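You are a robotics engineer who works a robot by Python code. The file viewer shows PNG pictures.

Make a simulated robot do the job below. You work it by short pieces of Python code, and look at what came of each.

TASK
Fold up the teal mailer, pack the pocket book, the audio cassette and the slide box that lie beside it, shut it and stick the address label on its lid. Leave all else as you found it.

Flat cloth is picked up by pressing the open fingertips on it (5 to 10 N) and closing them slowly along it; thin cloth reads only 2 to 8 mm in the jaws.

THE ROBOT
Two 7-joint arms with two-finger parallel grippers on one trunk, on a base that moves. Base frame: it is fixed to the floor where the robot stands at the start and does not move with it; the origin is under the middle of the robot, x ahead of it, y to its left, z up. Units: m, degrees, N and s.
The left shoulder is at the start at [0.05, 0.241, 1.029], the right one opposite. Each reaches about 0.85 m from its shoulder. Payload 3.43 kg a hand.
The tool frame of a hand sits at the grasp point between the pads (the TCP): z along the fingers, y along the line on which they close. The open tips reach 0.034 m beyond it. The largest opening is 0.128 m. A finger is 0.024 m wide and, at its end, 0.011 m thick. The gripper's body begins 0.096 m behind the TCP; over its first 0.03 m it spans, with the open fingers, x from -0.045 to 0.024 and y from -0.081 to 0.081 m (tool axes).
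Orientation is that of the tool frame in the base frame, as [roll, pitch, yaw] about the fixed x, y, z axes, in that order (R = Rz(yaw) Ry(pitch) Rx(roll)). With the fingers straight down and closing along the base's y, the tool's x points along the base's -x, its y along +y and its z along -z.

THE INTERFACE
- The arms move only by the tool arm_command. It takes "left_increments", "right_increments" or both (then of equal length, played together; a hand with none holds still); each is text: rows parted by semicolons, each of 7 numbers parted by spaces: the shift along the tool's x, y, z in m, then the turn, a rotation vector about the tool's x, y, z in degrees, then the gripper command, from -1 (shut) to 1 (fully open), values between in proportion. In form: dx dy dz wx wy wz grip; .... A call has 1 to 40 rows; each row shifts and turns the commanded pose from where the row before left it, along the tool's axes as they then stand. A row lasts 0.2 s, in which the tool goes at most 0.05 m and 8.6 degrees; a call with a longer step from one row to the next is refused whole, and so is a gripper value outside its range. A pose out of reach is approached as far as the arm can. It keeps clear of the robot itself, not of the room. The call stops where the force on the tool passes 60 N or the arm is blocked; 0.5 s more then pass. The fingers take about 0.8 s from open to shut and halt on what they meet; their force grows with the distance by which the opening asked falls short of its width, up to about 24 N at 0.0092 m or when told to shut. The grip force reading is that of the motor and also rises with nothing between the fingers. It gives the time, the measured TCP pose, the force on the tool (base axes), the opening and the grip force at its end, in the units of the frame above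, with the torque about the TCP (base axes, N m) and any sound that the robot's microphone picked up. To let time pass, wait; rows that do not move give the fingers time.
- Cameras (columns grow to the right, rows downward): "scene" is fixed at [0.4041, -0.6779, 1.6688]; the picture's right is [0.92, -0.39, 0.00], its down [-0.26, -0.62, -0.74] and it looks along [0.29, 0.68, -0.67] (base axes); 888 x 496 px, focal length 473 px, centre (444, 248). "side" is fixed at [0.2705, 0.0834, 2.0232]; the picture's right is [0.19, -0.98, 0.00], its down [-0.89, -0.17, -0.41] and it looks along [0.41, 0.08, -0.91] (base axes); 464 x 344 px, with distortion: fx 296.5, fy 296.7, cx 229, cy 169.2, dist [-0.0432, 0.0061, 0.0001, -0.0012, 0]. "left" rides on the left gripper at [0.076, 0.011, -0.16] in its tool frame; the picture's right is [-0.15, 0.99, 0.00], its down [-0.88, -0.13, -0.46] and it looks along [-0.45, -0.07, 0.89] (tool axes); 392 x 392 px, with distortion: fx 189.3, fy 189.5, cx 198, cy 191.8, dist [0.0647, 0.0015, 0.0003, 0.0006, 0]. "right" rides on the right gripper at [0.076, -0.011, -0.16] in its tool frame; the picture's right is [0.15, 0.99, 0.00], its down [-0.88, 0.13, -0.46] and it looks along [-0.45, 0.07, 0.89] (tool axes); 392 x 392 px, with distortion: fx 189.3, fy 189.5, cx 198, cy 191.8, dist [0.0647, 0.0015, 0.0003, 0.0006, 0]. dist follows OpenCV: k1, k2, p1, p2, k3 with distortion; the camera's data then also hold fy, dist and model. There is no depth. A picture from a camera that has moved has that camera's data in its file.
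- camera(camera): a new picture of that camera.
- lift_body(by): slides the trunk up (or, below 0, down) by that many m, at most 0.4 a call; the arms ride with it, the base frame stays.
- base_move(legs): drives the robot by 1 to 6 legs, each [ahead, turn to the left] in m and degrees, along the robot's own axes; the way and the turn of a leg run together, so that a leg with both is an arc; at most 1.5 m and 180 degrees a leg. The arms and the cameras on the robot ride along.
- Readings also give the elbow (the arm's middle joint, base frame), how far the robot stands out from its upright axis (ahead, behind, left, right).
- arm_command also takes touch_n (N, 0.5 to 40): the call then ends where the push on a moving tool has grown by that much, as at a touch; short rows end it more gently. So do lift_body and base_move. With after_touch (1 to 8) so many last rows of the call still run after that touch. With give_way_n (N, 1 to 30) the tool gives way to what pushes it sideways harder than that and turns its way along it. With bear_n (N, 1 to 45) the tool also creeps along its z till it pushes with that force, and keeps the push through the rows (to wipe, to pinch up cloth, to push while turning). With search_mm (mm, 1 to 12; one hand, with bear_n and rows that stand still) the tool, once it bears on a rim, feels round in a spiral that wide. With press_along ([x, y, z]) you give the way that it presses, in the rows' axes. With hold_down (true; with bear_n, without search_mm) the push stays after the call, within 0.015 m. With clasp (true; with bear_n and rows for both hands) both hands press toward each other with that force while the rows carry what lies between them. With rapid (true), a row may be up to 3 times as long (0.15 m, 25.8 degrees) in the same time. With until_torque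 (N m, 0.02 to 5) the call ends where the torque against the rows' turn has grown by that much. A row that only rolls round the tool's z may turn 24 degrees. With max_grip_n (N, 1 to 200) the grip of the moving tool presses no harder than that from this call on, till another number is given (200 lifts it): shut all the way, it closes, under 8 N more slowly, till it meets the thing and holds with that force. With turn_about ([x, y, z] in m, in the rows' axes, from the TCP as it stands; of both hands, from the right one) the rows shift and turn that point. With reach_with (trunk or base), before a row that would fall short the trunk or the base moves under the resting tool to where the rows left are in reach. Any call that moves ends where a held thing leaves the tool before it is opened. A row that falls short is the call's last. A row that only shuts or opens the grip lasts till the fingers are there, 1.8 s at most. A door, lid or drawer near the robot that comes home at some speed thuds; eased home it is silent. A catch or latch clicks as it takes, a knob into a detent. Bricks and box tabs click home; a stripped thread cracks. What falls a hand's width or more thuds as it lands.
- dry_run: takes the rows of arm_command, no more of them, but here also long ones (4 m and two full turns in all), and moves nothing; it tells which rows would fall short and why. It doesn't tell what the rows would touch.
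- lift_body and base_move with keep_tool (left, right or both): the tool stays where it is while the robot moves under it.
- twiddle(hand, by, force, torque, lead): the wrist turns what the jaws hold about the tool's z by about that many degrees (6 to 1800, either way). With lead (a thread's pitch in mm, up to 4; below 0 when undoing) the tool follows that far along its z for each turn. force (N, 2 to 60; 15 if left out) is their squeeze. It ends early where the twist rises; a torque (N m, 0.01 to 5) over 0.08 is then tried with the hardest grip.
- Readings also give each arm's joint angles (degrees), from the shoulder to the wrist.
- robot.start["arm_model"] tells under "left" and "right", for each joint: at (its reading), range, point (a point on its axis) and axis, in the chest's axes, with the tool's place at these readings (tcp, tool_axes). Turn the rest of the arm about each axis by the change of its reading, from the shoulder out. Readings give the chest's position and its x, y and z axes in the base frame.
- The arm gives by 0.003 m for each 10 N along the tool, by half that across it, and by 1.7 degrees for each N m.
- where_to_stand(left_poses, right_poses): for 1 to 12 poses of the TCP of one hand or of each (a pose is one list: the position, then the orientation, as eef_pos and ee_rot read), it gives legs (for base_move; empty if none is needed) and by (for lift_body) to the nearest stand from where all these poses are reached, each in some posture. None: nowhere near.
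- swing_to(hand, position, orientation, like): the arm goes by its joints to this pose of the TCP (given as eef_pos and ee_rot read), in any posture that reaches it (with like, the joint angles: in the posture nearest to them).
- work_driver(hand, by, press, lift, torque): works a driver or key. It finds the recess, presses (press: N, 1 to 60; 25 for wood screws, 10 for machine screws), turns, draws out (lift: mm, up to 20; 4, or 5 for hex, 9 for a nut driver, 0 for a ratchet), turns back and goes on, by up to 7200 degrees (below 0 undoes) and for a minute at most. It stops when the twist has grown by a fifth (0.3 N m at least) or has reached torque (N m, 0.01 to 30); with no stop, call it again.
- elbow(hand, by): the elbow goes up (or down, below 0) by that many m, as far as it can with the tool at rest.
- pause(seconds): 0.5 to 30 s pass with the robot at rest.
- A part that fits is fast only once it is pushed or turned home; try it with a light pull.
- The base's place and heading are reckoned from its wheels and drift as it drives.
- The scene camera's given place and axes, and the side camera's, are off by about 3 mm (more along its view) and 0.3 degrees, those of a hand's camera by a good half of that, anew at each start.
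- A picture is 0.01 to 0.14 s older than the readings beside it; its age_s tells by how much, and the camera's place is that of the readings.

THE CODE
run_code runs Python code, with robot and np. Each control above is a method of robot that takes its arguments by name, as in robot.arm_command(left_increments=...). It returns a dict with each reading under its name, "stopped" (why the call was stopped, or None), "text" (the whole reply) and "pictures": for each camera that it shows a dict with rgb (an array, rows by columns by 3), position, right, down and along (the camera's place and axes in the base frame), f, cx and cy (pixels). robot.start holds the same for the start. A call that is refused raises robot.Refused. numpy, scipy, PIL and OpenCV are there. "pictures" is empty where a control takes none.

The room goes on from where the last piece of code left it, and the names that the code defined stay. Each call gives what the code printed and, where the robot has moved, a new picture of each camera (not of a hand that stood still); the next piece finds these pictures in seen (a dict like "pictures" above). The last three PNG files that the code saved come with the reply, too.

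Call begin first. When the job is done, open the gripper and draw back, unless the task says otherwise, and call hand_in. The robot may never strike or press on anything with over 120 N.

Request:
begin()

```text
The code runs in /workdir/runs/start0.
time: 0.0
left_eef_pos: [0.2054, 0.3113, 1.165]
left_ee_rot: [-179.9, 0.1, -179.9]
left_force: [-0.2, -0.1, 0.2]
left_torque: [0.02, 0.02, 0.0]
left_gripper_width: 0.128
left_finger_force: 0.1
left_joint angles: [23.0, 139.2, 24.5, 103.4, -25.2, 115.2, -149.6]
left_elbow: [-0.0269, 0.4354, 1.2567]
right_eef_pos: [0.305, 0.0017, 1.1529]
right_ee_rot: [180.0, 0.0, 180.0]
right_force: [0.5, 0.1, 0.0]
right_torque: [0.01, 0.05, 0.02]
right_gripper_width: 0.1282
right_finger_force: 0.0
right_joint angles: [134.4, 7.2, -75.0, 76.4, -47.5, 115.2, -94.8]
right_elbow: [0.2686, -0.26, 1.2476]
trunk travel left (down, up): [-0.2, 0.201]
robot x, y, heading: [-0.0004, 0.0014, -0.0]
stands out: [0.35, 0.28, 0.511, 0.327]
chest position: [-0.0001, 0.0009, 1.0293]
chest axes: [[1.0, 0.0, 0.0], [0.0, 1.0, 0.0], [0.0, 0.0, 1.0]]
at 0 s; pictures: scene, right, left, side
```

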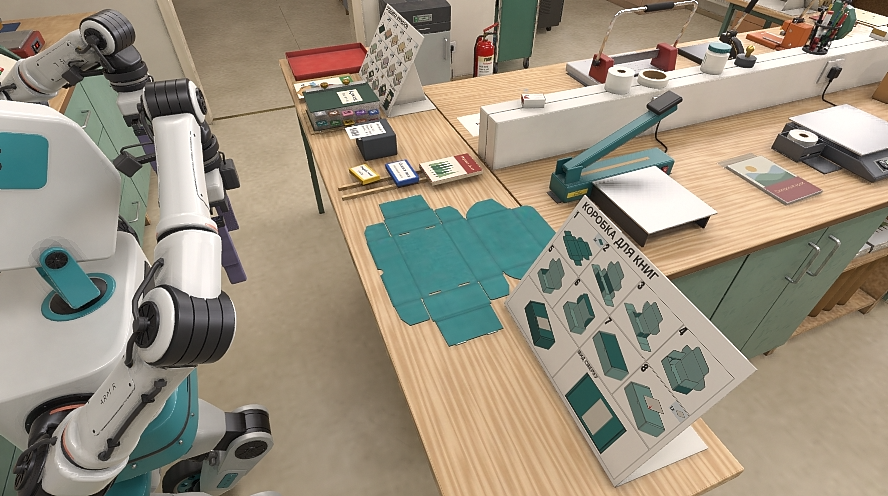

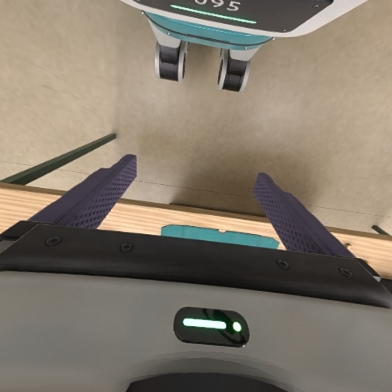

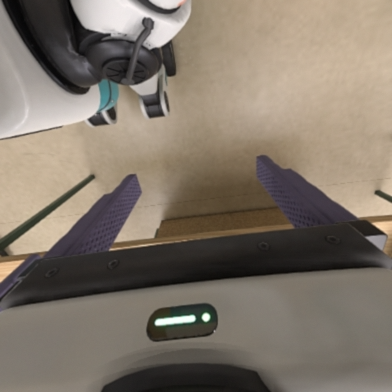

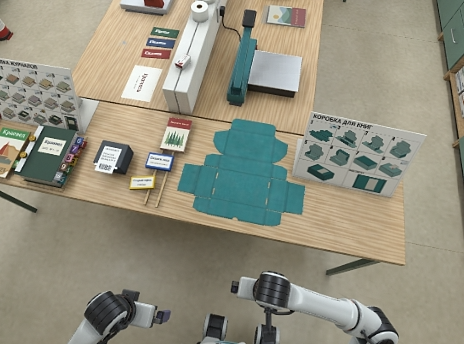

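```python
from PIL import Image
import os, json
print(os.getcwd())
print({k:(v if k not in('pictures','text','arm_model') else '...') for k,v in robot.start.items()})
print(robot.start['arm_model'])
P=robot.start['pictures']
for k,v in P.items(): print(k,{a:(b if a!='rgb' else b.shape) for a,b in v.items()})
def crop(img,box,s,name):
    im=Image.fromarray(img).crop(box); im=im.resize((im.width*s,im.height*s),Image.BICUBIC); im.save(name)
crop(P['scene']['rgb'],(490,180,770,496),4,'a.png')
crop(P['scene']['rgb'],(290,70,580,360),4,'b.png')
crop(P['side']['rgb'],(80,90,440,240),4,'c.png')
```

```text
/workdir/runs/start0
{'stopped': None, 'text': '...', 'time': 0.0, 'left_eef_pos': [0.2054, 0.3113, 1.165], 'left_ee_rot': [-179.9, 0.1, -179.9], 'left_force': [-0.2, -0.1, 0.2], 'left_torque': [0.02, 0.02, 0.0], 'left_gripper_width': 0.128, 'left_finger_force': 0.1, 'left_joint angles': [23.0, 139.2, 24.5, 103.4, -25.2, 115.2, -149.6], 'left_elbow': [-0.0269, 0.4354, 1.2567], 'right_eef_pos': [0.305, 0.0017, 1.1529], 'right_ee_rot': [180.0, 0.0, 180.0], 'right_force': [0.5, 0.1, 0.0], 'right_torque': [0.01, 0.05, 0.02], 'right_gripper_width': 0.1282, 'right_finger_force': 0.0, 'right_joint angles': [134.4, 7.2, -75.0, 76.4, -47.5, 115.2, -94.8], 'right_elbow': [0.2686, -0.26, 1.2476], 'trunk travel left (down, up)': [-0.2, 0.201], 'robot x, y, heading': [-0.0004, 0.0014, -0.0], 'stands out': [0.35, 0.28, 0.511, 0.327], 'chest position': [-0.0001, 0.0009, 1.0293], 'chest axes': [[1.0, 0.0, 0.0], [0.0, 1.0, 0.0], [0.0, 0.0, 1.0]], 'pictures': '...', 'arm_model': '...'}
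{'left': {'at': [22.96, 139.22, 24.49, 103.39, -25.21, 115.16, -149.58], 'range': [[-66.0, 170.0], [-23.0, 147.0], [-147.0, 147.0], [2.0, 144.0], [-164.0, 164.0], [-115.0, 115.0], [-172.0, 172.0]], 'point': [[0.05, 0.1767, 0.0], [0.05, 0.2411, 0.0], [0.0225, 0.3019, 0.0648], [-0.0269, 0.4374, 0.2282], [0.0457, 0.4048, 0.2855], [0.2049, 0.3116, 0.3725], [0.205, 0.3116, 0.3175]], 'axis': [[0.0, -1.0, 0.0], [0.9208, 0.0, 0.3901], [0.2954, -0.6532, -0.6972], [0.6136, 0.689, -0.3856], [-0.7808, 0.4566, -0.4265], [0.505, 0.8631, -0.0003], [-0.0011, 0.001, 1.0]], 'slides': [False, False, False, False, False, False, False], 'tcp': [0.2052, 0.3114, 0.1365], 'tool_axes': [[-1.0, -0.0015, -0.0011], [-0.0015, 1.0, -0.001], [0.0011, -0.001, -1.0]]}, 'right': {'at': [134.39, 7.21, -75.05, 76.35, -47.53, 115.16, -94.8], 'range': [[-66.0, 170.0], [-23.0, 147.0], [-147.0, 147.0], [2.0, 144.0], [-164.0, 164.0], [-115.0, 115.0], [-172.0, 172.0]], 'point': [[0.05, -0.1768, 0.0], [0.05, -0.2412, 0.0], [0.1159, -0.2528, 0.0645], [0.2679, -0.2609, 0.2205], [0.2894, -0.1813, 0.2736], [0.305, 0.0027, 0.3603], [0.3049, 0.0027, 0.3053]], 'axis': [[0.0, -1.0, 0.0], [0.6995, 0.0, -0.7146], [0.709, -0.1255, 0.694], [-0.699, -0.256, 0.6678], [0.0761, 0.9018, 0.4253], [-0.9965, 0.0839, 0.0002], [-0.0002, 0.0002, -1.0]], 'slides': [False, False, False, False, False, False, False], 'tcp': [0.3049, 0.0028, 0.1243], 'tool_axes': [[-1.0, 0.0002, 0.0002], [0.0002, 1.0, 0.0002], [-0.0002, 0.0002, -1.0]]}}
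scene {'position': array([ 0.4041, -0.6779,  1.6688]), 'right': array([ 0.9214, -0.3886,  0.    ]), 'down': array([-0.2618, -0.6206, -0.7392]), 'along': array([ 0.2873,  0.6811, -0.6735]), 'f': 472.7, 'cx': 444.0, 'cy': 248.0, 'age_s': 0.044, 'rgb': (496, 888, 3)}
right {'position': array([ 0.2284, -0.0077,  1.3116]), 'right': array([-0.1476,  0.9891,  0.0014]), 'down': array([0.8804, 0.1308, 0.456 ]), 'along': array([ 0.4507,  0.0685, -0.89  ]), 'f': 189.3, 'cx': 198.0, 'cy': 191.8, 'fy': 189.5, 'dist': array([0.0647, 0.0015, 0.0003, 0.0006, 0.    ]), 'model': 'radial', 'age_s': 0.046, 'rgb': (392, 392, 3)}
left {'position': array([0.1295, 0.3225, 1.3252]), 'right': array([ 0.1449,  0.9894, -0.001 ]), 'down': array([ 0.881 , -0.1285,  0.4552]), 'along': array([ 0.4503, -0.0669, -0.8904]), 'f': 189.3, 'cx': 198.0, 'cy': 191.8, 'fy': 189.5, 'dist': array([0.0647, 0.0015, 0.0003, 0.0006, 0.    ]), 'model': 'radial', 'age_s': 0.043, 'rgb': (392, 392, 3)}
side {'position': array([0.2705, 0.0834, 2.0232]), 'right': array([ 0.1863, -0.9825,  0.    ]), 'down': array([-0.8948, -0.1697, -0.4129]), 'along': array([ 0.4057,  0.0769, -0.9108]), 'f': 296.5, 'cx': 229.0, 'cy': 169.2, 'fy': 296.7, 'dist': array([-0.0432,  0.0061,  0.0001, -0.0012,  0.    ]), 'model': 'radial', 'age_s': 0.044, 'rgb': (344, 464, 3)}
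at 0 s; pictures: a.png, b.png, c.png
```

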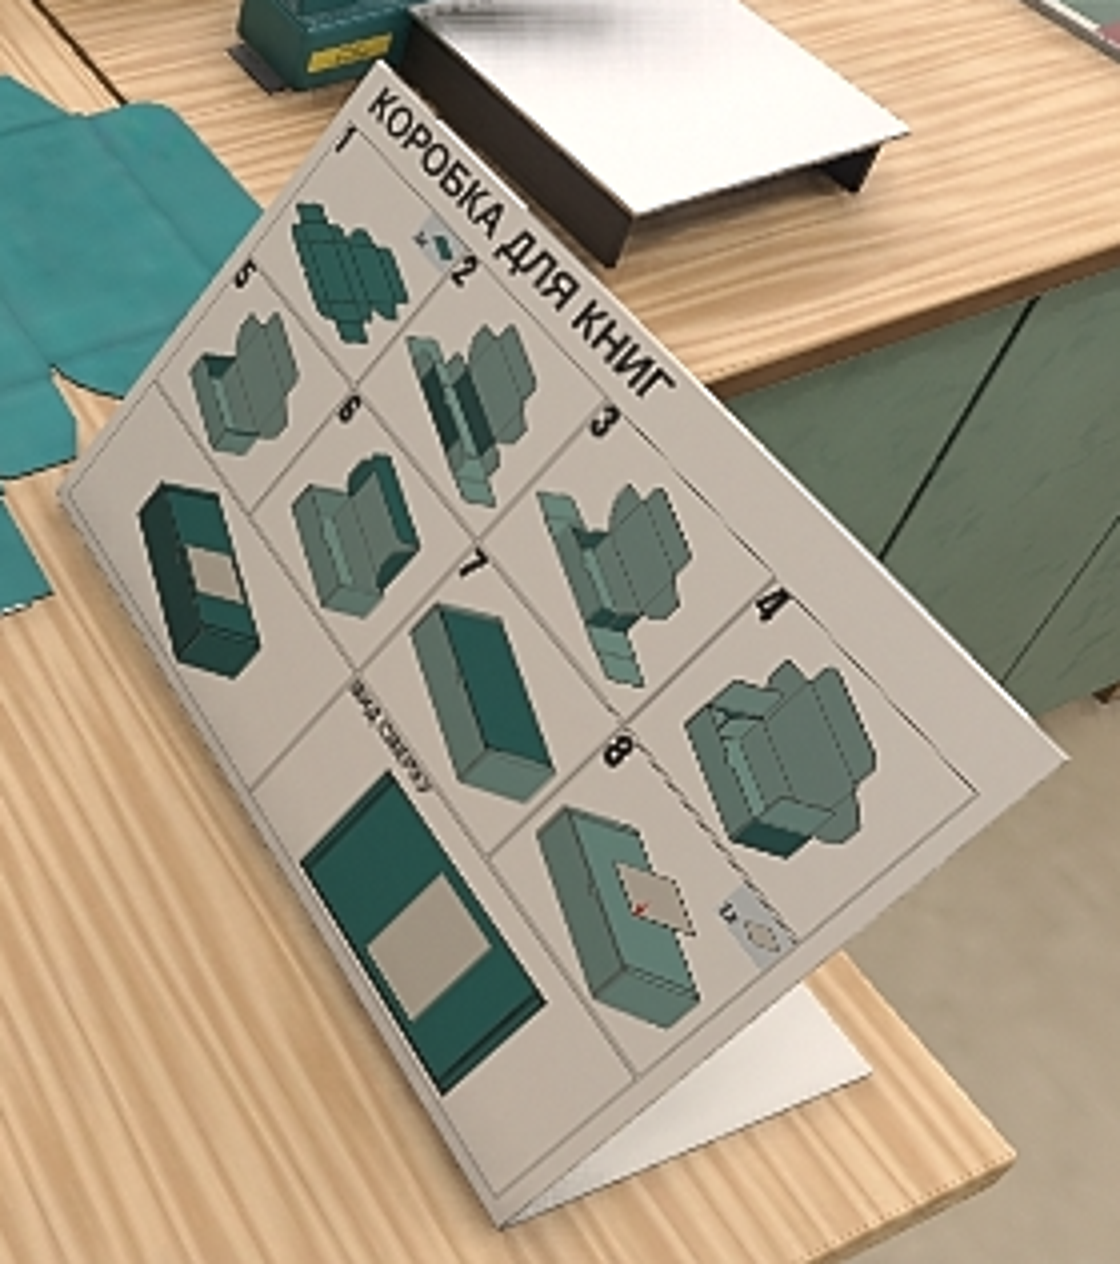

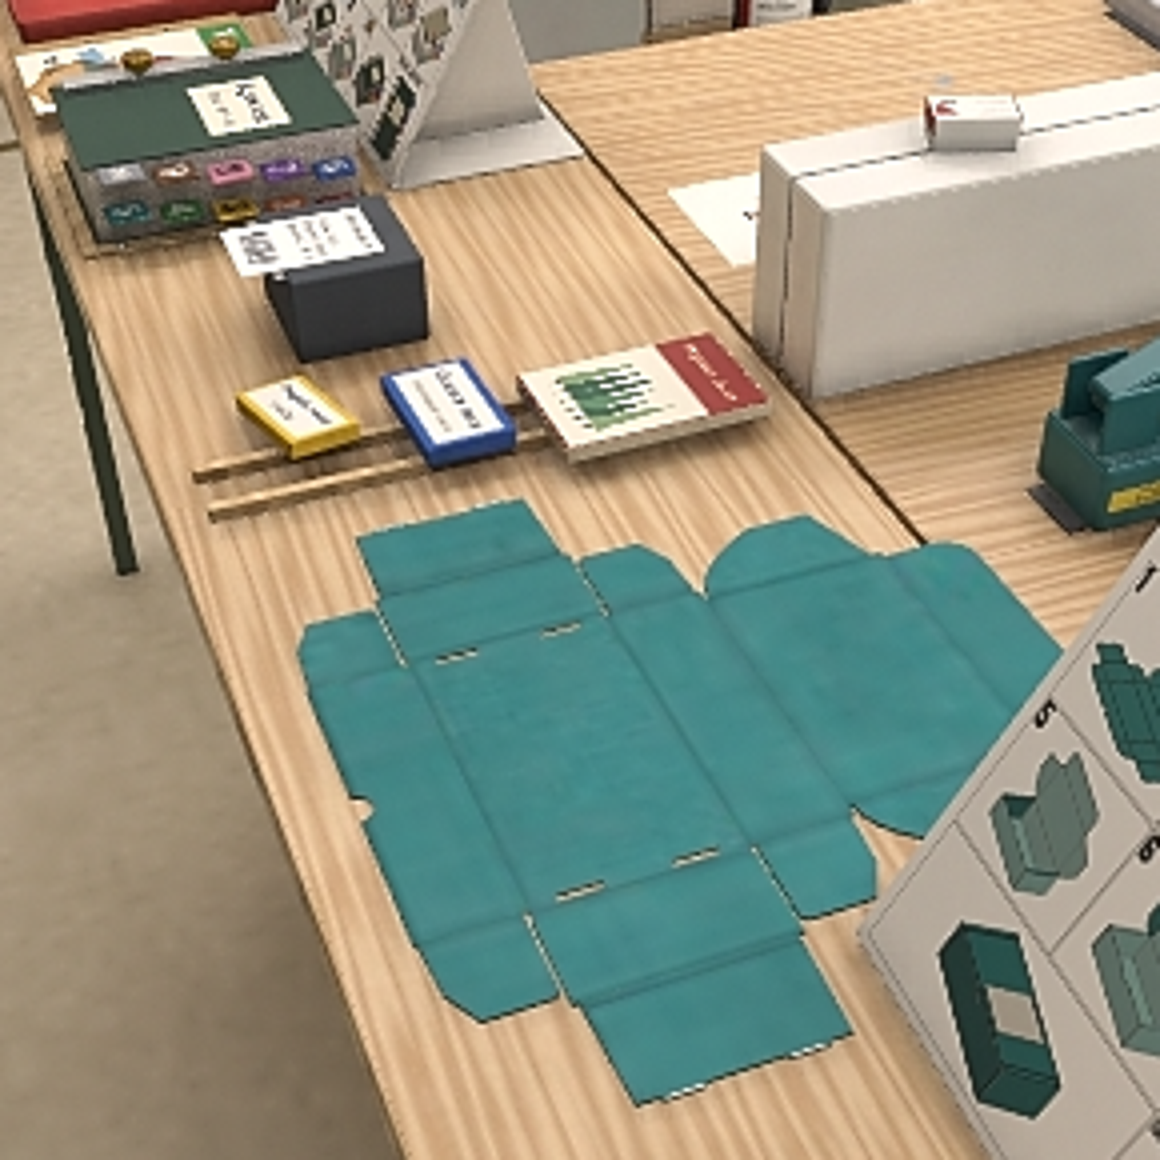

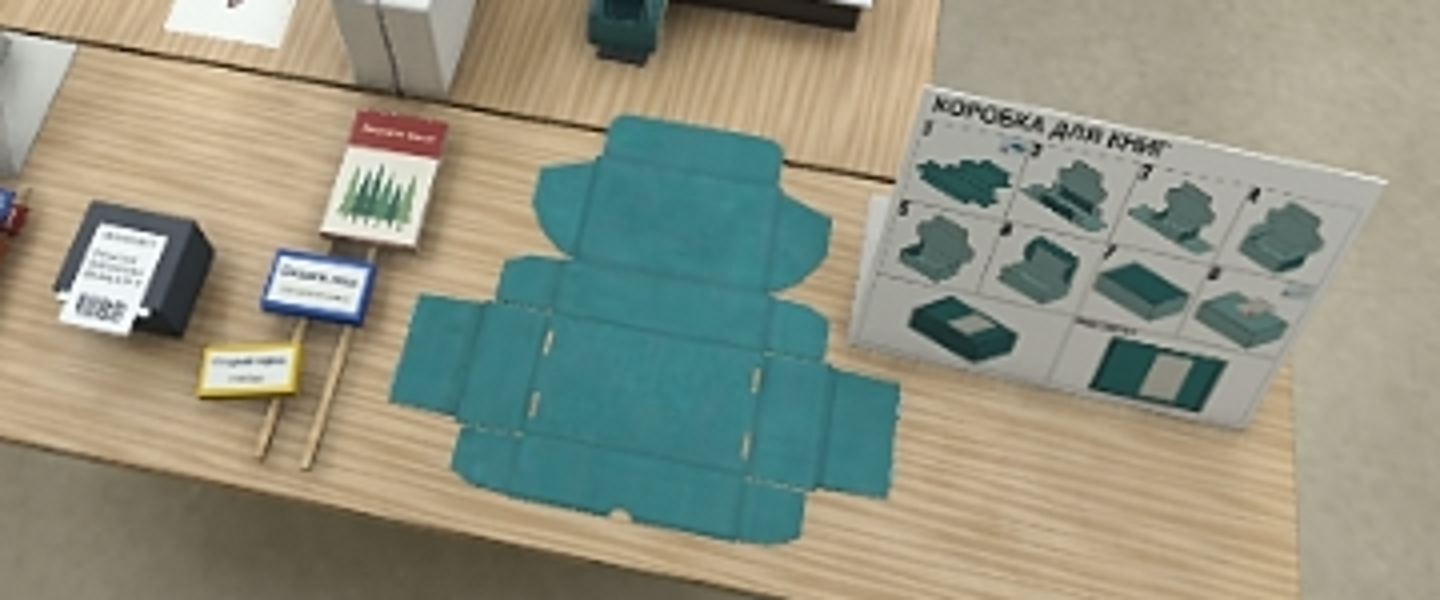

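```python
import cv2
from scipy.spatial.transform import Rotation as Rot
np.set_printoptions(precision=4,suppress=True,linewidth=150)
def K(c): return np.array([[c['f'],0,c['cx']],[0,c.get('fy',c['f']),c['cy']],[0,0,1.]])
def D(c): return np.array(c.get('dist',np.zeros(5)),float)
def Rc(c): return np.array([c['right'],c['down'],c['along']],float)
def ray(c,u,v):
    p=cv2.undistortPoints(np.array([[[u,v]]],float),K(c),D(c))[0,0]
    d=Rc(c).T@np.array([p[0],p[1],1]); return np.array(c['position'],float),d/np.linalg.norm(d)
def onz(c,u,v,z):
    o,d=ray(c,u,v); return o+d*(z-o[2])/d[2]
def proj(c,X):
    X=np.asarray(X,float); sh=X.shape[:-1]; X=X.reshape(-1,3)
    p=(X-np.array(c['position']))@Rc(c).T
    x=p[:,0]/p[:,2]; y=p[:,1]/p[:,2]; k1,k2,p1,p2,k3=D(c); r2=x*x+y*y
    rad=1+k1*r2+k2*r2*r2+k3*r2**3
    xd=x*rad+2*p1*x*y+p2*(r2+2*x*x); yd=y*rad+p1*(r2+2*y*y)+2*p2*x*y
    uv=np.stack([xd*c['f']+c['cx'],yd*c.get('fy',c['f'])+c['cy']],1); uv[p[:,2]<=0.005]=-1000
    return uv.reshape(sh+(2,))
def tri(*obs):
    A=np.zeros((3,3));b=np.zeros(3);rs=[]
    for c,u,v in obs:
        o,d=ray(c,u,v);M=np.eye(3)-np.outer(d,d);A+=M;b+=M@o;rs.append((o,M))
    X=np.linalg.solve(A,b); return X,[round(float(np.linalg.norm(M@(X-o))),4) for o,M in rs]
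sc,sd=P['scene'],P['side']
# corners: b.png px /4 + (290,70) ; c.png px/4 + (80,90)
def B(u,v): return (sc,u/4+290-0.5,v/4+70-0.5)
def C(u,v): return (sd,u/4+80-0.5,v/4+90-0.5)
for a,b in [((357,538),(390,402)),((524,498),(419,295)),((637,1104),(888,497)),((852,1035),(900,383)),((212,517),(306,468))]:
    print(tri(B(*a),C(*b)))
```

```text
(array([0.6509, 0.3758, 0.8654]), [0.0017, 0.0017])
(array([0.7768, 0.377 , 0.8638]), [0.0016, 0.0016])
(array([ 0.6437, -0.1427,  0.865 ]), [0.0034, 0.0034])
(array([ 0.7691, -0.1444,  0.8626]), [0.0044, 0.0044])
(array([0.5646, 0.4416, 0.8644]), [0.003, 0.003])
at 0 s; pictures: none, as the robot has not moved
```

```python
from PIL import ImageDraw
def ortho(c,z,x0,x1,y0,y1,res=0.0006,name=None,grid=0.05):
    # image up = +x, image left = +y
    xs=np.arange(x1,x0,-res); ys=np.arange(y1,y0,-res)
    Y,X=np.meshgrid(ys,xs); W=np.stack([X,Y,np.full_like(X,z)],-1)
    uv=proj(c,W).astype(np.float32)
    im=cv2.remap(c['rgb'],uv[...,0],uv[...,1],cv2.INTER_CUBIC)
    I=Image.fromarray(im); d=ImageDraw.Draw(I)
    if grid:
        for x in np.arange(np.ceil(x0/grid)*grid,x1,grid):
            r=(x1-x)/res; d.line([(0,r),(12,r)],fill=(255,0,0)); d.text((14,r-5),f'{x:.2f}',fill=(255,0,0))
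            for y in np.arange(np.ceil(y0/grid)*grid,y1,grid):
                cc=(y1-y)/res; d.line([(cc-3,r),(cc+3,r)],fill=(255,0,0)); d.line([(cc,r-3),(cc,r+3)],fill=(255,0,0))
        for y in np.arange(np.ceil(y0/grid)*grid,y1,grid):
            cc=(y1-y)/res; d.text((cc-12,2),f'{y:.2f}',fill=(255,0,0))
    if name: I.save(name)
    return I
ortho(sc,0.864,0.48,1.15,-0.3,0.8,0.0008,'a.png');ortho(sd,0.864,0.48,1.15,-0.3,0.8,0.0008,'b.png');
```

```text
at 0 s; pictures: a.png, b.png
```

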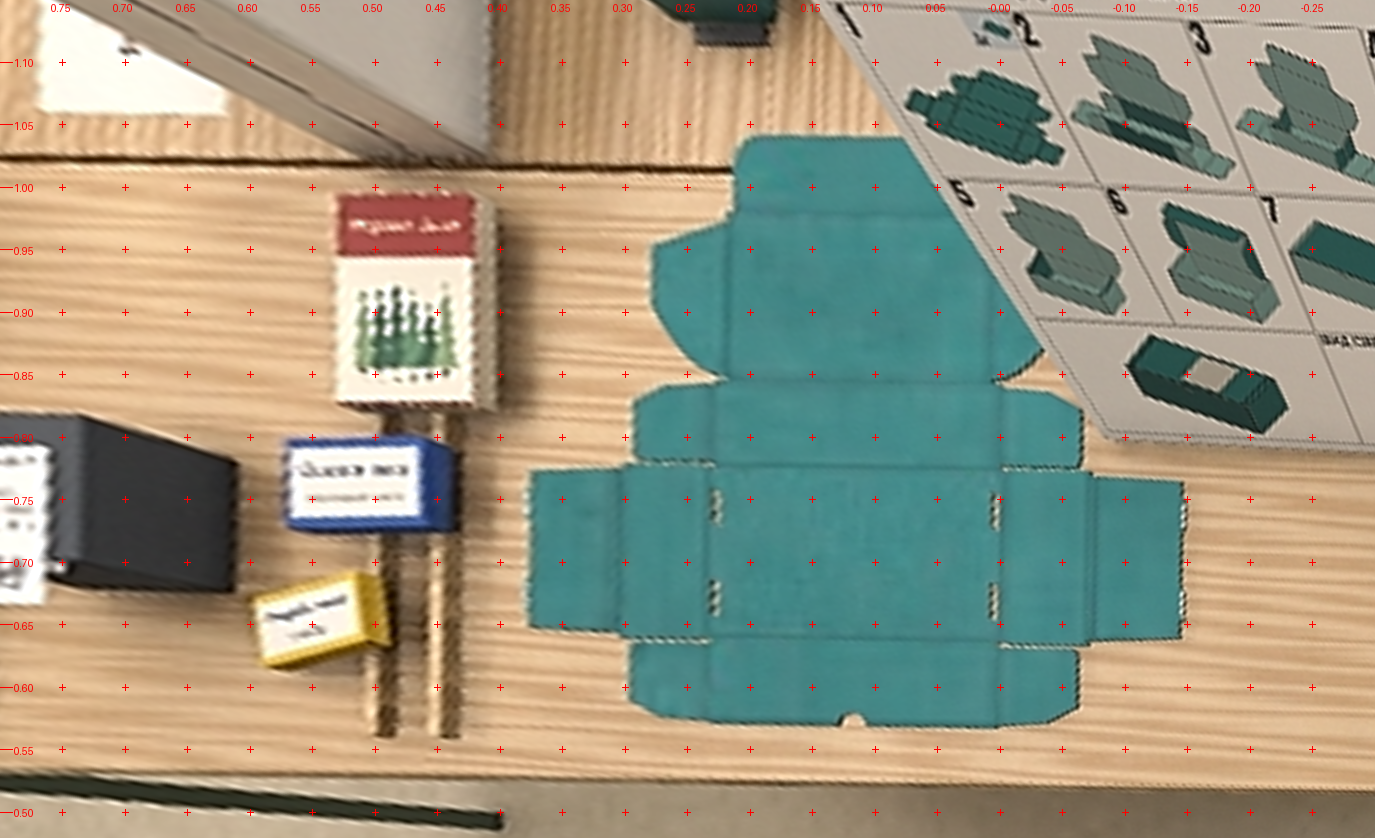

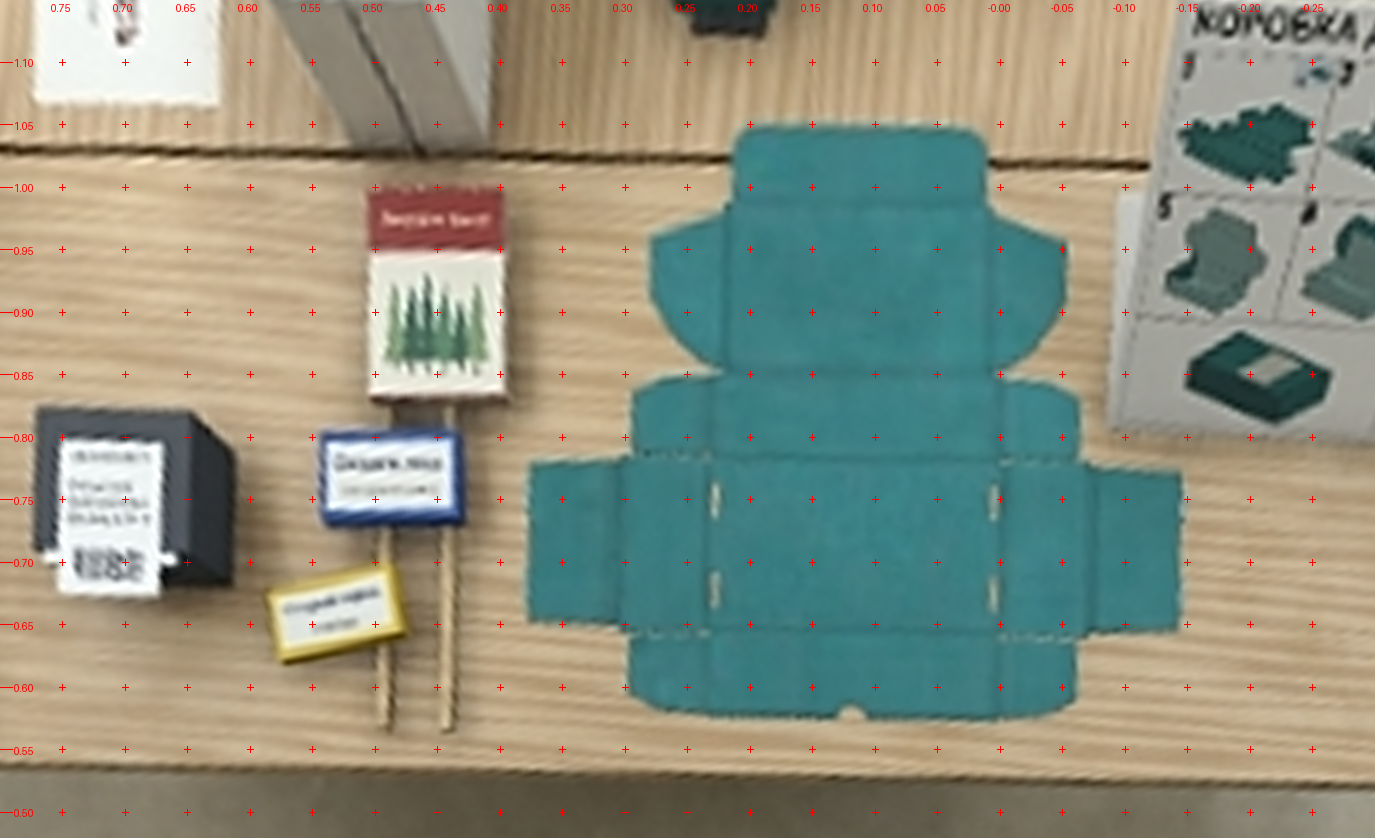

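```python
LAST=dict(robot.start)
def upd(r):
    global LAST
    for k,v in r.items():
        if k not in ('pictures','text'): LAST[k]=v
    return r
def pose(h): return np.array(LAST[h+'_eef_pos'],float),Rot.from_euler('xyz',LAST[h+'_ee_rot'],degrees=True).as_matrix()
def show(r,hs=('left','right')):
    for h in hs:
        if h+'_eef_pos' in r: print(h,r[h+'_eef_pos'],r[h+'_ee_rot'],'F',r[h+'_force'],'T',r[h+'_torque'],'w',r[h+'_gripper_width'],'ff',r[h+'_finger_force'],'q',r[h+'_joint angles'])
    if r.get('stopped'): print('STOPPED',r['stopped'])
    for k in r:
        if 'sound' in k or 'heard' in k: print(k,r[k])
r=upd(robot.lift_body(by=0.15)); print(r['text'])
r=upd(robot.base_move(legs=[[0,30],[0.23,0],[0,-30]])); print(r['text'])
```

```text
time: 2.4
left_eef_pos: [0.2056, 0.3117, 1.315]
left_ee_rot: [-179.9, 0.1, -179.9]
left_force: [0.2, -0.4, -0.1]
left_torque: [0.02, -0.03, -0.01]
left_gripper_width: 0.128
left_finger_force: 0.1
left_joint angles: [22.8, 139.2, 24.7, 103.0, -25.2, 115.4, -149.6]
left_elbow: [-0.0262, 0.438, 1.4063]
right_eef_pos: [0.3059, 0.0027, 1.3029]
right_ee_rot: [180.0, 0.0, 180.0]
right_force: [0.5, 0.7, 0.2]
right_torque: [-0.02, -0.03, -0.01]
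right_gripper_width: 0.1282
right_finger_force: 0.0
right_joint angles: [134.6, 7.2, -75.1, 76.0, -47.4, 115.3, -95.0]
right_elbow: [0.266, -0.2639, 1.399]
trunk travel left (down, up): [-0.35, 0.051]
robot x, y, heading: [-0.0004, 0.0014, -0.0]
stands out: [0.35, 0.28, 0.511, 0.326]
chest position: [0.0008, 0.0008, 1.1763]
chest axes: [[1.0, 0.0, 0.0], [0.0, 1.0, 0.0], [0.0, 0.0, 1.0]]
time: 7.4
left_eef_pos: [0.4076, 0.427, 1.3154]
left_ee_rot: [179.9, 0.0, 179.8]
left_force: [-0.3, 0.7, 0.2]
left_torque: [0.02, 0.0, 0.01]
left_gripper_width: 0.128
left_finger_force: 0.0
left_joint angles: [22.7, 139.3, 24.9, 102.9, -25.1, 115.5, -149.5]
left_elbow: [0.1791, 0.5544, 1.4048]
right_eef_pos: [0.5054, 0.1176, 1.3031]
right_ee_rot: [180.0, 0.0, 179.7]
right_force: [-0.7, -0.4, 0.1]
right_torque: [-0.01, 0.02, -0.03]
right_gripper_width: 0.1282
right_finger_force: 0.0
right_joint angles: [134.6, 7.1, -75.0, 75.9, -47.4, 115.4, -94.9]
right_elbow: [0.4676, -0.1434, 1.4018]
trunk travel left (down, up): [-0.348, 0.053]
robot x, y, heading: [0.1998, 0.1177, -0.4]
stands out: [0.35, 0.28, 0.51, 0.326]
chest position: [0.2015, 0.1158, 1.1769]
chest axes: [[1.0, -0.0058, -0.0001], [0.0058, 1.0, 0.0001], [0.0001, -0.0001, 1.0]]
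at 7 s; pictures: scene, right, left, side
```

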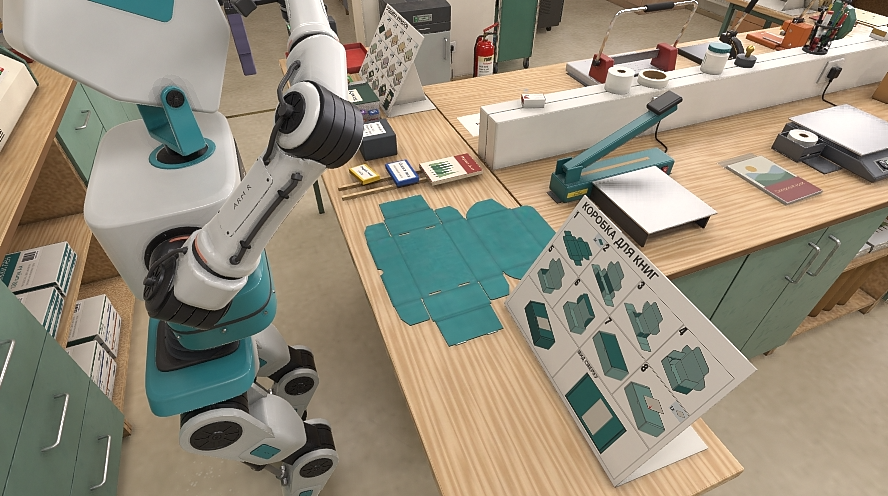

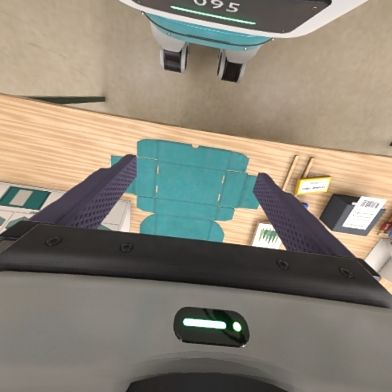

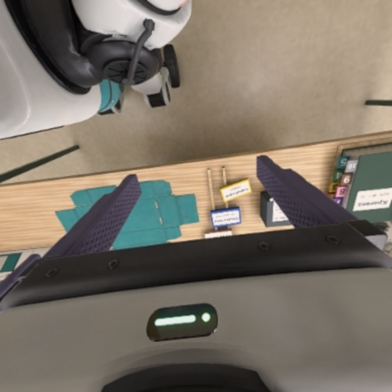

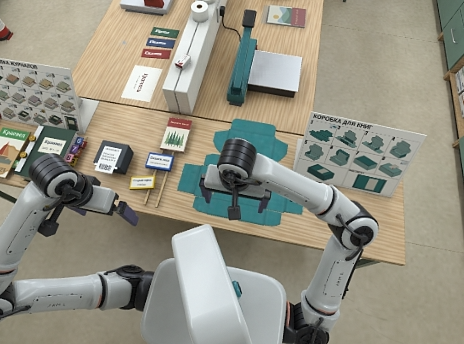

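```python
from scipy.spatial.transform import Slerp
from scipy.optimize import least_squares
def nrm(v): v=np.array(v,float); return v/np.linalg.norm(v)
def RZX(z,x):
    z=nrm(z); x=np.array(x,float); x=nrm(x-z*(x@z)); return np.stack([x,np.cross(z,x),z],1)
def RZY(z,y):
    z=nrm(z); y=np.array(y,float); y=nrm(y-z*(y@z)); return np.stack([np.cross(y,z),y,z],1)
def rot(ax,deg): return Rot.from_rotvec(nrm(ax)*np.radians(deg)).as_matrix()
X_,Y_,Z_=np.eye(3)
DOWN=RZX([0,0,-1],[-1,0,0])
def eul(R): return list(Rot.from_matrix(R).as_euler('xyz',degrees=True))
GRIP={'left':1.0,'right':1.0}
def gw(w): return float(np.clip(w/0.064-1,-1,1))
def interp(p0,R0,wps,g0,step,astep):
    out=[];p,R,g=p0,R0,g0
    for w in wps:
        p1=np.array(w[0],float) if w[0] is not None else p; R1=w[1] if len(w)>1 and w[1] is not None else R
        g1=w[2] if len(w)>2 and w[2] is not None else g
        rv=Rot.from_matrix(R.T@R1).as_rotvec()
        n=max(1,int(np.ceil(np.linalg.norm(p1-p)/step-1e-6)),int(np.ceil(np.degrees(np.linalg.norm(rv))/astep-1e-6)))
        for i in range(1,n+1): out.append((p+(p1-p)*i/n,R@Rot.from_rotvec(rv*i/n).as_matrix(),g1))
        p,R,g=p1,R1,g1
    return out
def torows(p,R,seq):
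    rows=[]
    for p1,R1,g in seq:
        d=R.T@(p1-p); w=np.degrees(Rot.from_matrix(R.T@R1).as_rotvec())
        rows.append(' '.join(f'{a:.5f}' for a in d)+' '+' '.join(f'{a:.3f}' for a in w)+f' {g:.4f}'); p,R=p1,R1
    return rows
def go(h,wps,step=0.03,astep=7,quiet=False,start=None,**kw):
    p,R=start if start else pose(h); seq=interp(p,R,wps,GRIP[h],step,astep); rows=torows(p,R,seq)
    for i in range(0,len(rows),40):
        r=upd(robot.arm_command(**{h+'_increments':'; '.join(rows[i:i+40])},**kw)); GRIP[h]=seq[min(i+39,len(seq)-1)][2]
        if r['stopped']: break
    if not quiet:
        show(r,(h,)); extra(r)
    return r
def extra(r):
    for l in r['text'].split('\n'):
        if not l.startswith(('time','left_','right_','trunk travel','robot x','stands out','chest ')): print('  >',l)
def go2(wl,wr,step=0.03,astep=7,quiet=False,**kw):
    S={};st={}
    for h,w in(('left',wl),('right',wr)):
        st[h]=pose(h); S[h]=interp(*st[h],w,GRIP[h],step,astep)
    n=max(len(s) for s in S.values())
    for h in S: S[h]+= [S[h][-1]]*(n-len(S[h]))
    rows={h:torows(*st[h],S[h]) for h in S}
    for i in range(0,n,40):
        r=upd(robot.arm_command(**{h+'_increments':'; '.join(rows[h][i:i+40]) for h in S},**kw))
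        for h in S: GRIP[h]=S[h][min(i+39,n-1)][2]
        if r['stopped']: break
    if not quiet: show(r); extra(r)
    return r
def dry(h,wps):
    p,R=pose(h); seq=interp(p,R,wps,GRIP[h],0.2,45); rows=torows(p,R,seq)
    r=robot.dry_run(**{h+'_increments':'; '.join(rows)}); print(r['text']); return r
AM=robot.start['arm_model']
def fk(h,q,full=False):
    m=AM[h]; R=np.eye(3); t=np.zeros(3); pts=[]
    for i in range(7):
        pt=np.array(m['point'][i]); pts.append(R@pt+t)
        Ri=Rot.from_rotvec(np.array(m['axis'][i])*np.radians(q[i]-m['at'][i])).as_matrix()
        t=R@(pt-Ri@pt)+t; R=R@Ri
    Cp=np.array(LAST['chest position']); CR=np.array(LAST['chest axes']).T
    p=Cp+CR@(R@np.array(m['tcp'])+t); Rt=CR@R@np.array(m['tool_axes']).T
    return (p,Rt,[Cp+CR@a for a in pts]) if full else (p,Rt)
for h in AM: print(fk(h,LAST[h+'_joint angles']),pose(h))
def ik(h,p,R,q0,reg=0.0005):
    rg=np.array(AM[h]['range']); q0=np.clip(np.array(q0,float),rg[:,0]+.5,rg[:,1]-.5)
    def f(q):
        a,b=fk(h,q); return np.r_[(a-p)*10,Rot.from_matrix(R.T@b).as_rotvec(),reg*np.radians(q-q0)*10]
    s=least_squares(f,q0,bounds=(rg[:,0],rg[:,1]),max_nfev=60); e=f(s.x)
    return s.x,np.linalg.norm(e[:3])/10,np.degrees(np.linalg.norm(e[3:6]))
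R1=rot(Y_,-20)@DOWN; print(R1)
dry('right',[([0.62,0.11,1.02],R1)])
```

```text
(array([0.4083, 0.4255, 1.3157]), array([[-1.    ,  0.0049,  0.001 ],
       [ 0.0049,  1.    , -0.0013],
       [-0.001 , -0.0013, -1.    ]])) (array([0.4076, 0.427 , 1.3154]), array([[-1.    ,  0.0035,  0.    ],
       [ 0.0035,  1.    ,  0.0017],
       [-0.    ,  0.0017, -1.    ]]))
(array([0.5061, 0.1168, 1.3033]), array([[-1.    ,  0.0065, -0.0009],
       [ 0.0065,  1.    ,  0.0011],
       [ 0.0009,  0.0011, -1.    ]])) (array([0.5054, 0.1176, 1.3031]), array([[-1.    ,  0.0052,  0.    ],
       [ 0.0052,  1.    ,  0.    ],
       [ 0.    ,  0.    , -1.    ]]))
[[-0.9397  0.      0.342 ]
 [ 0.      1.      0.    ]
 [-0.342   0.     -0.9397]]
every row is in reach
at 7 s; pictures: scene, side
```

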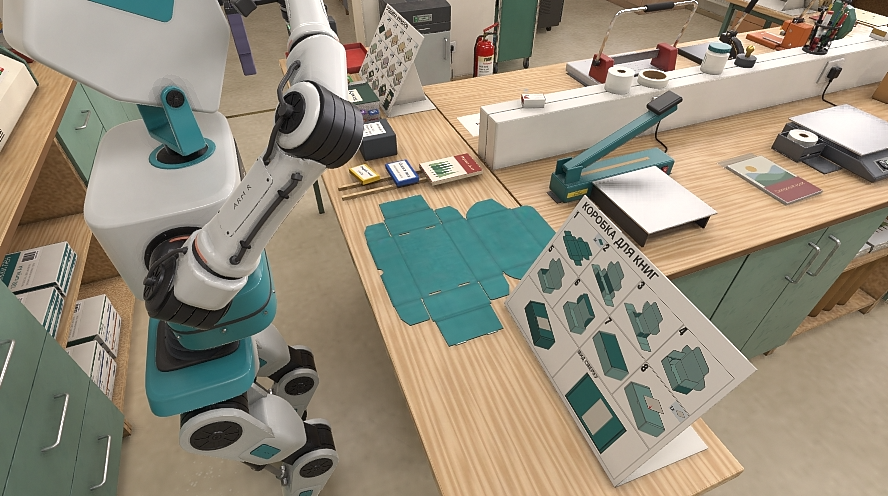

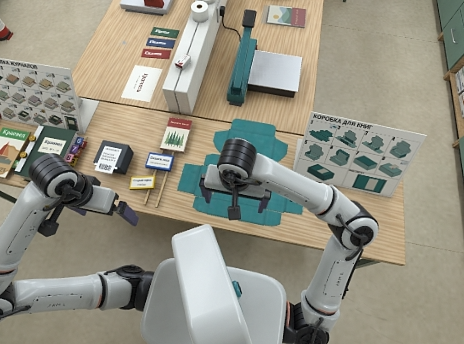

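```python
go('right',[([0.74,0.115,1.02],rot(Y_,-10)@DOWN)],step=0.04)
go('left',[([0.55,0.52,1.25],DOWN),([0.74,0.56,1.08],rot(Y_,-10)@DOWN)],step=0.04)
def cam(n):
    r=robot.camera(camera=n); return r['pictures'][n]
def big(c,name,s=3,box=None):
    im=Image.fromarray(c['rgb']); im=im.crop(box) if box else im
    im.resize((int(im.width*s),int(im.height*s)),Image.BICUBIC).save(name)
cr=cam('right');cl=cam('left');big(cr,'a.png');big(cl,'b.png')
```

```text
right [0.7398, 0.1142, 1.0202] [180.0, 9.9, 180.0] F [0.4, 0.5, -0.2] T [-0.03, -0.01, -0.03] w 0.1282 ff 0.1 q [107.9, 6.9, -102.7, 72.9, -78.8, 81.2, -116.0]
  > right joints allow a turn about the tool's z of: [310.0, -50.0]
left [0.7417, 0.5586, 1.0795] [-180.0, 9.8, -179.9] F [-0.2, 1.1, 0.0] T [-0.05, -0.01, 0.01] w 0.128 ff 0.1 q [-38.4, 131.9, 29.5, 74.8, -56.3, 74.1, -172.1]
  > left joints allow a turn about the tool's z of: [0.0, -350.0]
at 13 s; pictures: scene, right, left, side, a.png, b.png
```

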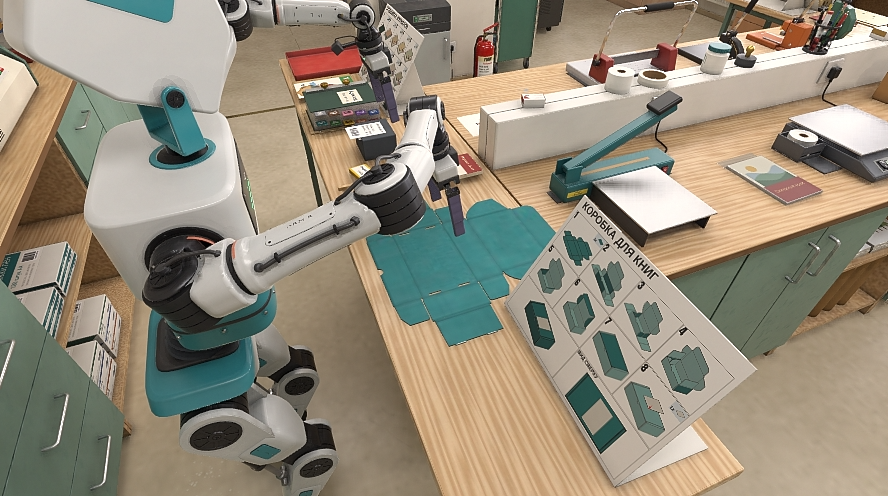

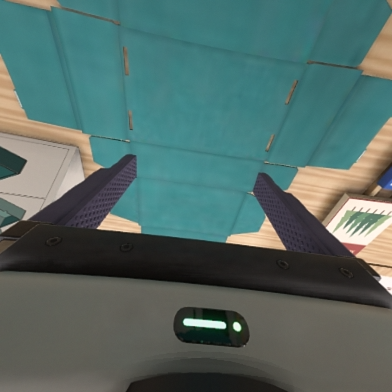

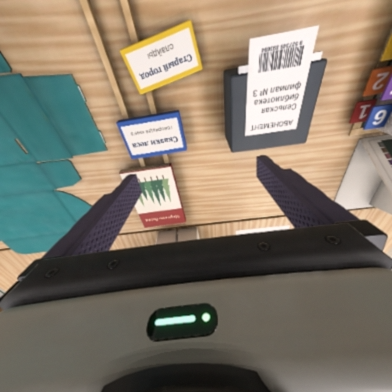

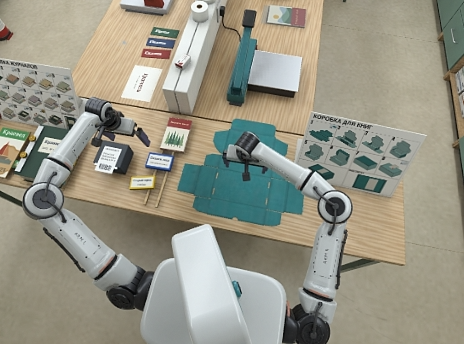

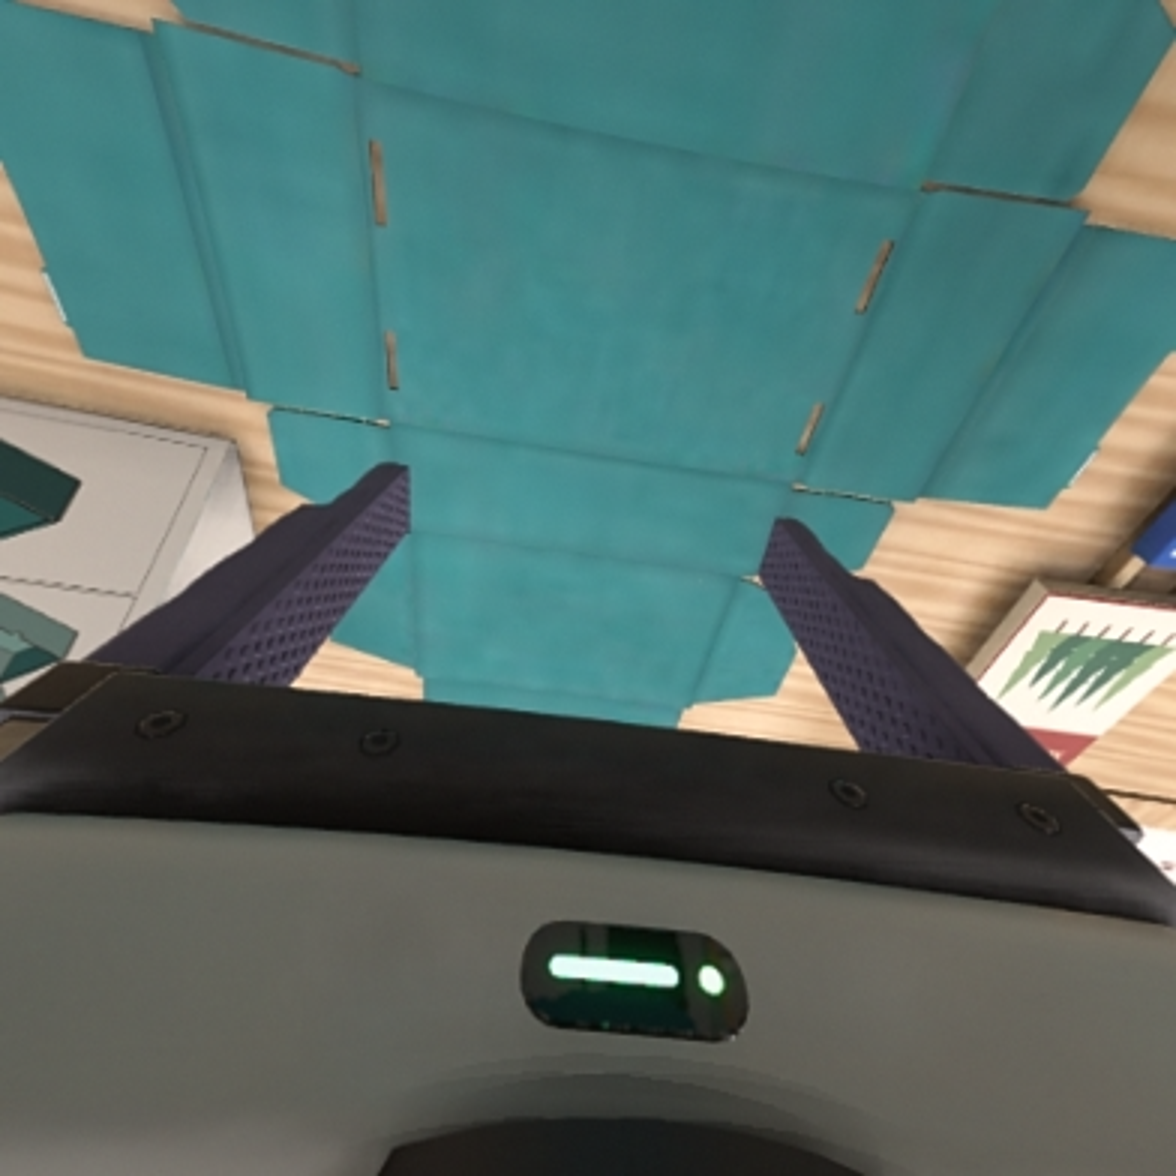

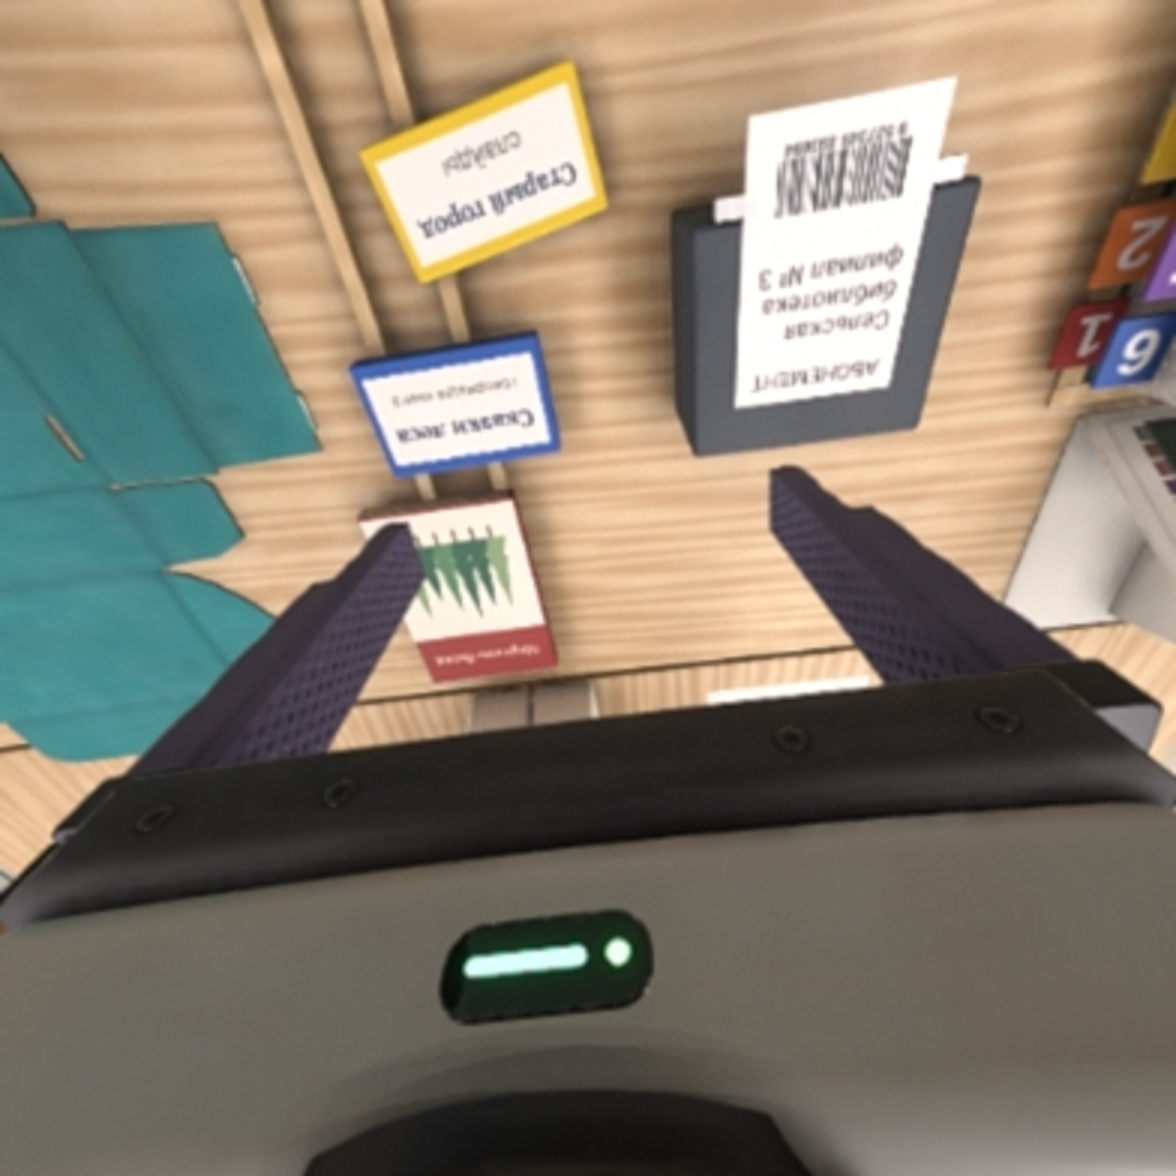

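```python
ortho(cr,0.864,0.52,1.08,-0.2,0.42,0.0005,'a.png');
# look at the sign: camera facing it
Rl=RZX([0.75,-0.15,-0.62],[-0.5,0,-0.8])
Rl=RZX([1,-0.2,-0.1],[0,0,-1])
dry('right',[([0.70,-0.15,1.1],rot(Y_,-40)@DOWN),([0.72,-0.28,1.13],Rl)])
Rl2=RZX([1,0,-0.55],[0,0,-1])
dry('right',[([0.70,-0.15,1.1],rot(Y_,-40)@DOWN),([0.76,-0.28,1.12],Rl2)])
print(onz(sd,(932/4+80),(88/4+90),1.15),tri((sc,585,195),(sd,932/4+80,88/4+90)),tri((sc,757,370),(sd,1387/4+80,182/4+90)),tri((sc,505,304),(sd,848/4+80,343/4+90)))
```

```text
right hand would fall short: row 4 (row 4: joint 5 at its end (1 is at the shoulder); short by 0.023 m and 8.0 degrees; another posture of the arm reaches the last pose; with reach_with the robot looks for a place from which the rows are in reach)
every row is in reach
[ 0.9352 -0.0956  1.15  ] (array([ 0.9462, -0.0987,  1.1312]), [0.0026, 0.0026]) (array([ 0.9301, -0.5119,  1.1248]), [0.0026, 0.0026]) (array([ 0.8037, -0.0879,  0.8643]), [0.0027, 0.0027])
at 13 s; pictures: scene, side, a.png
```

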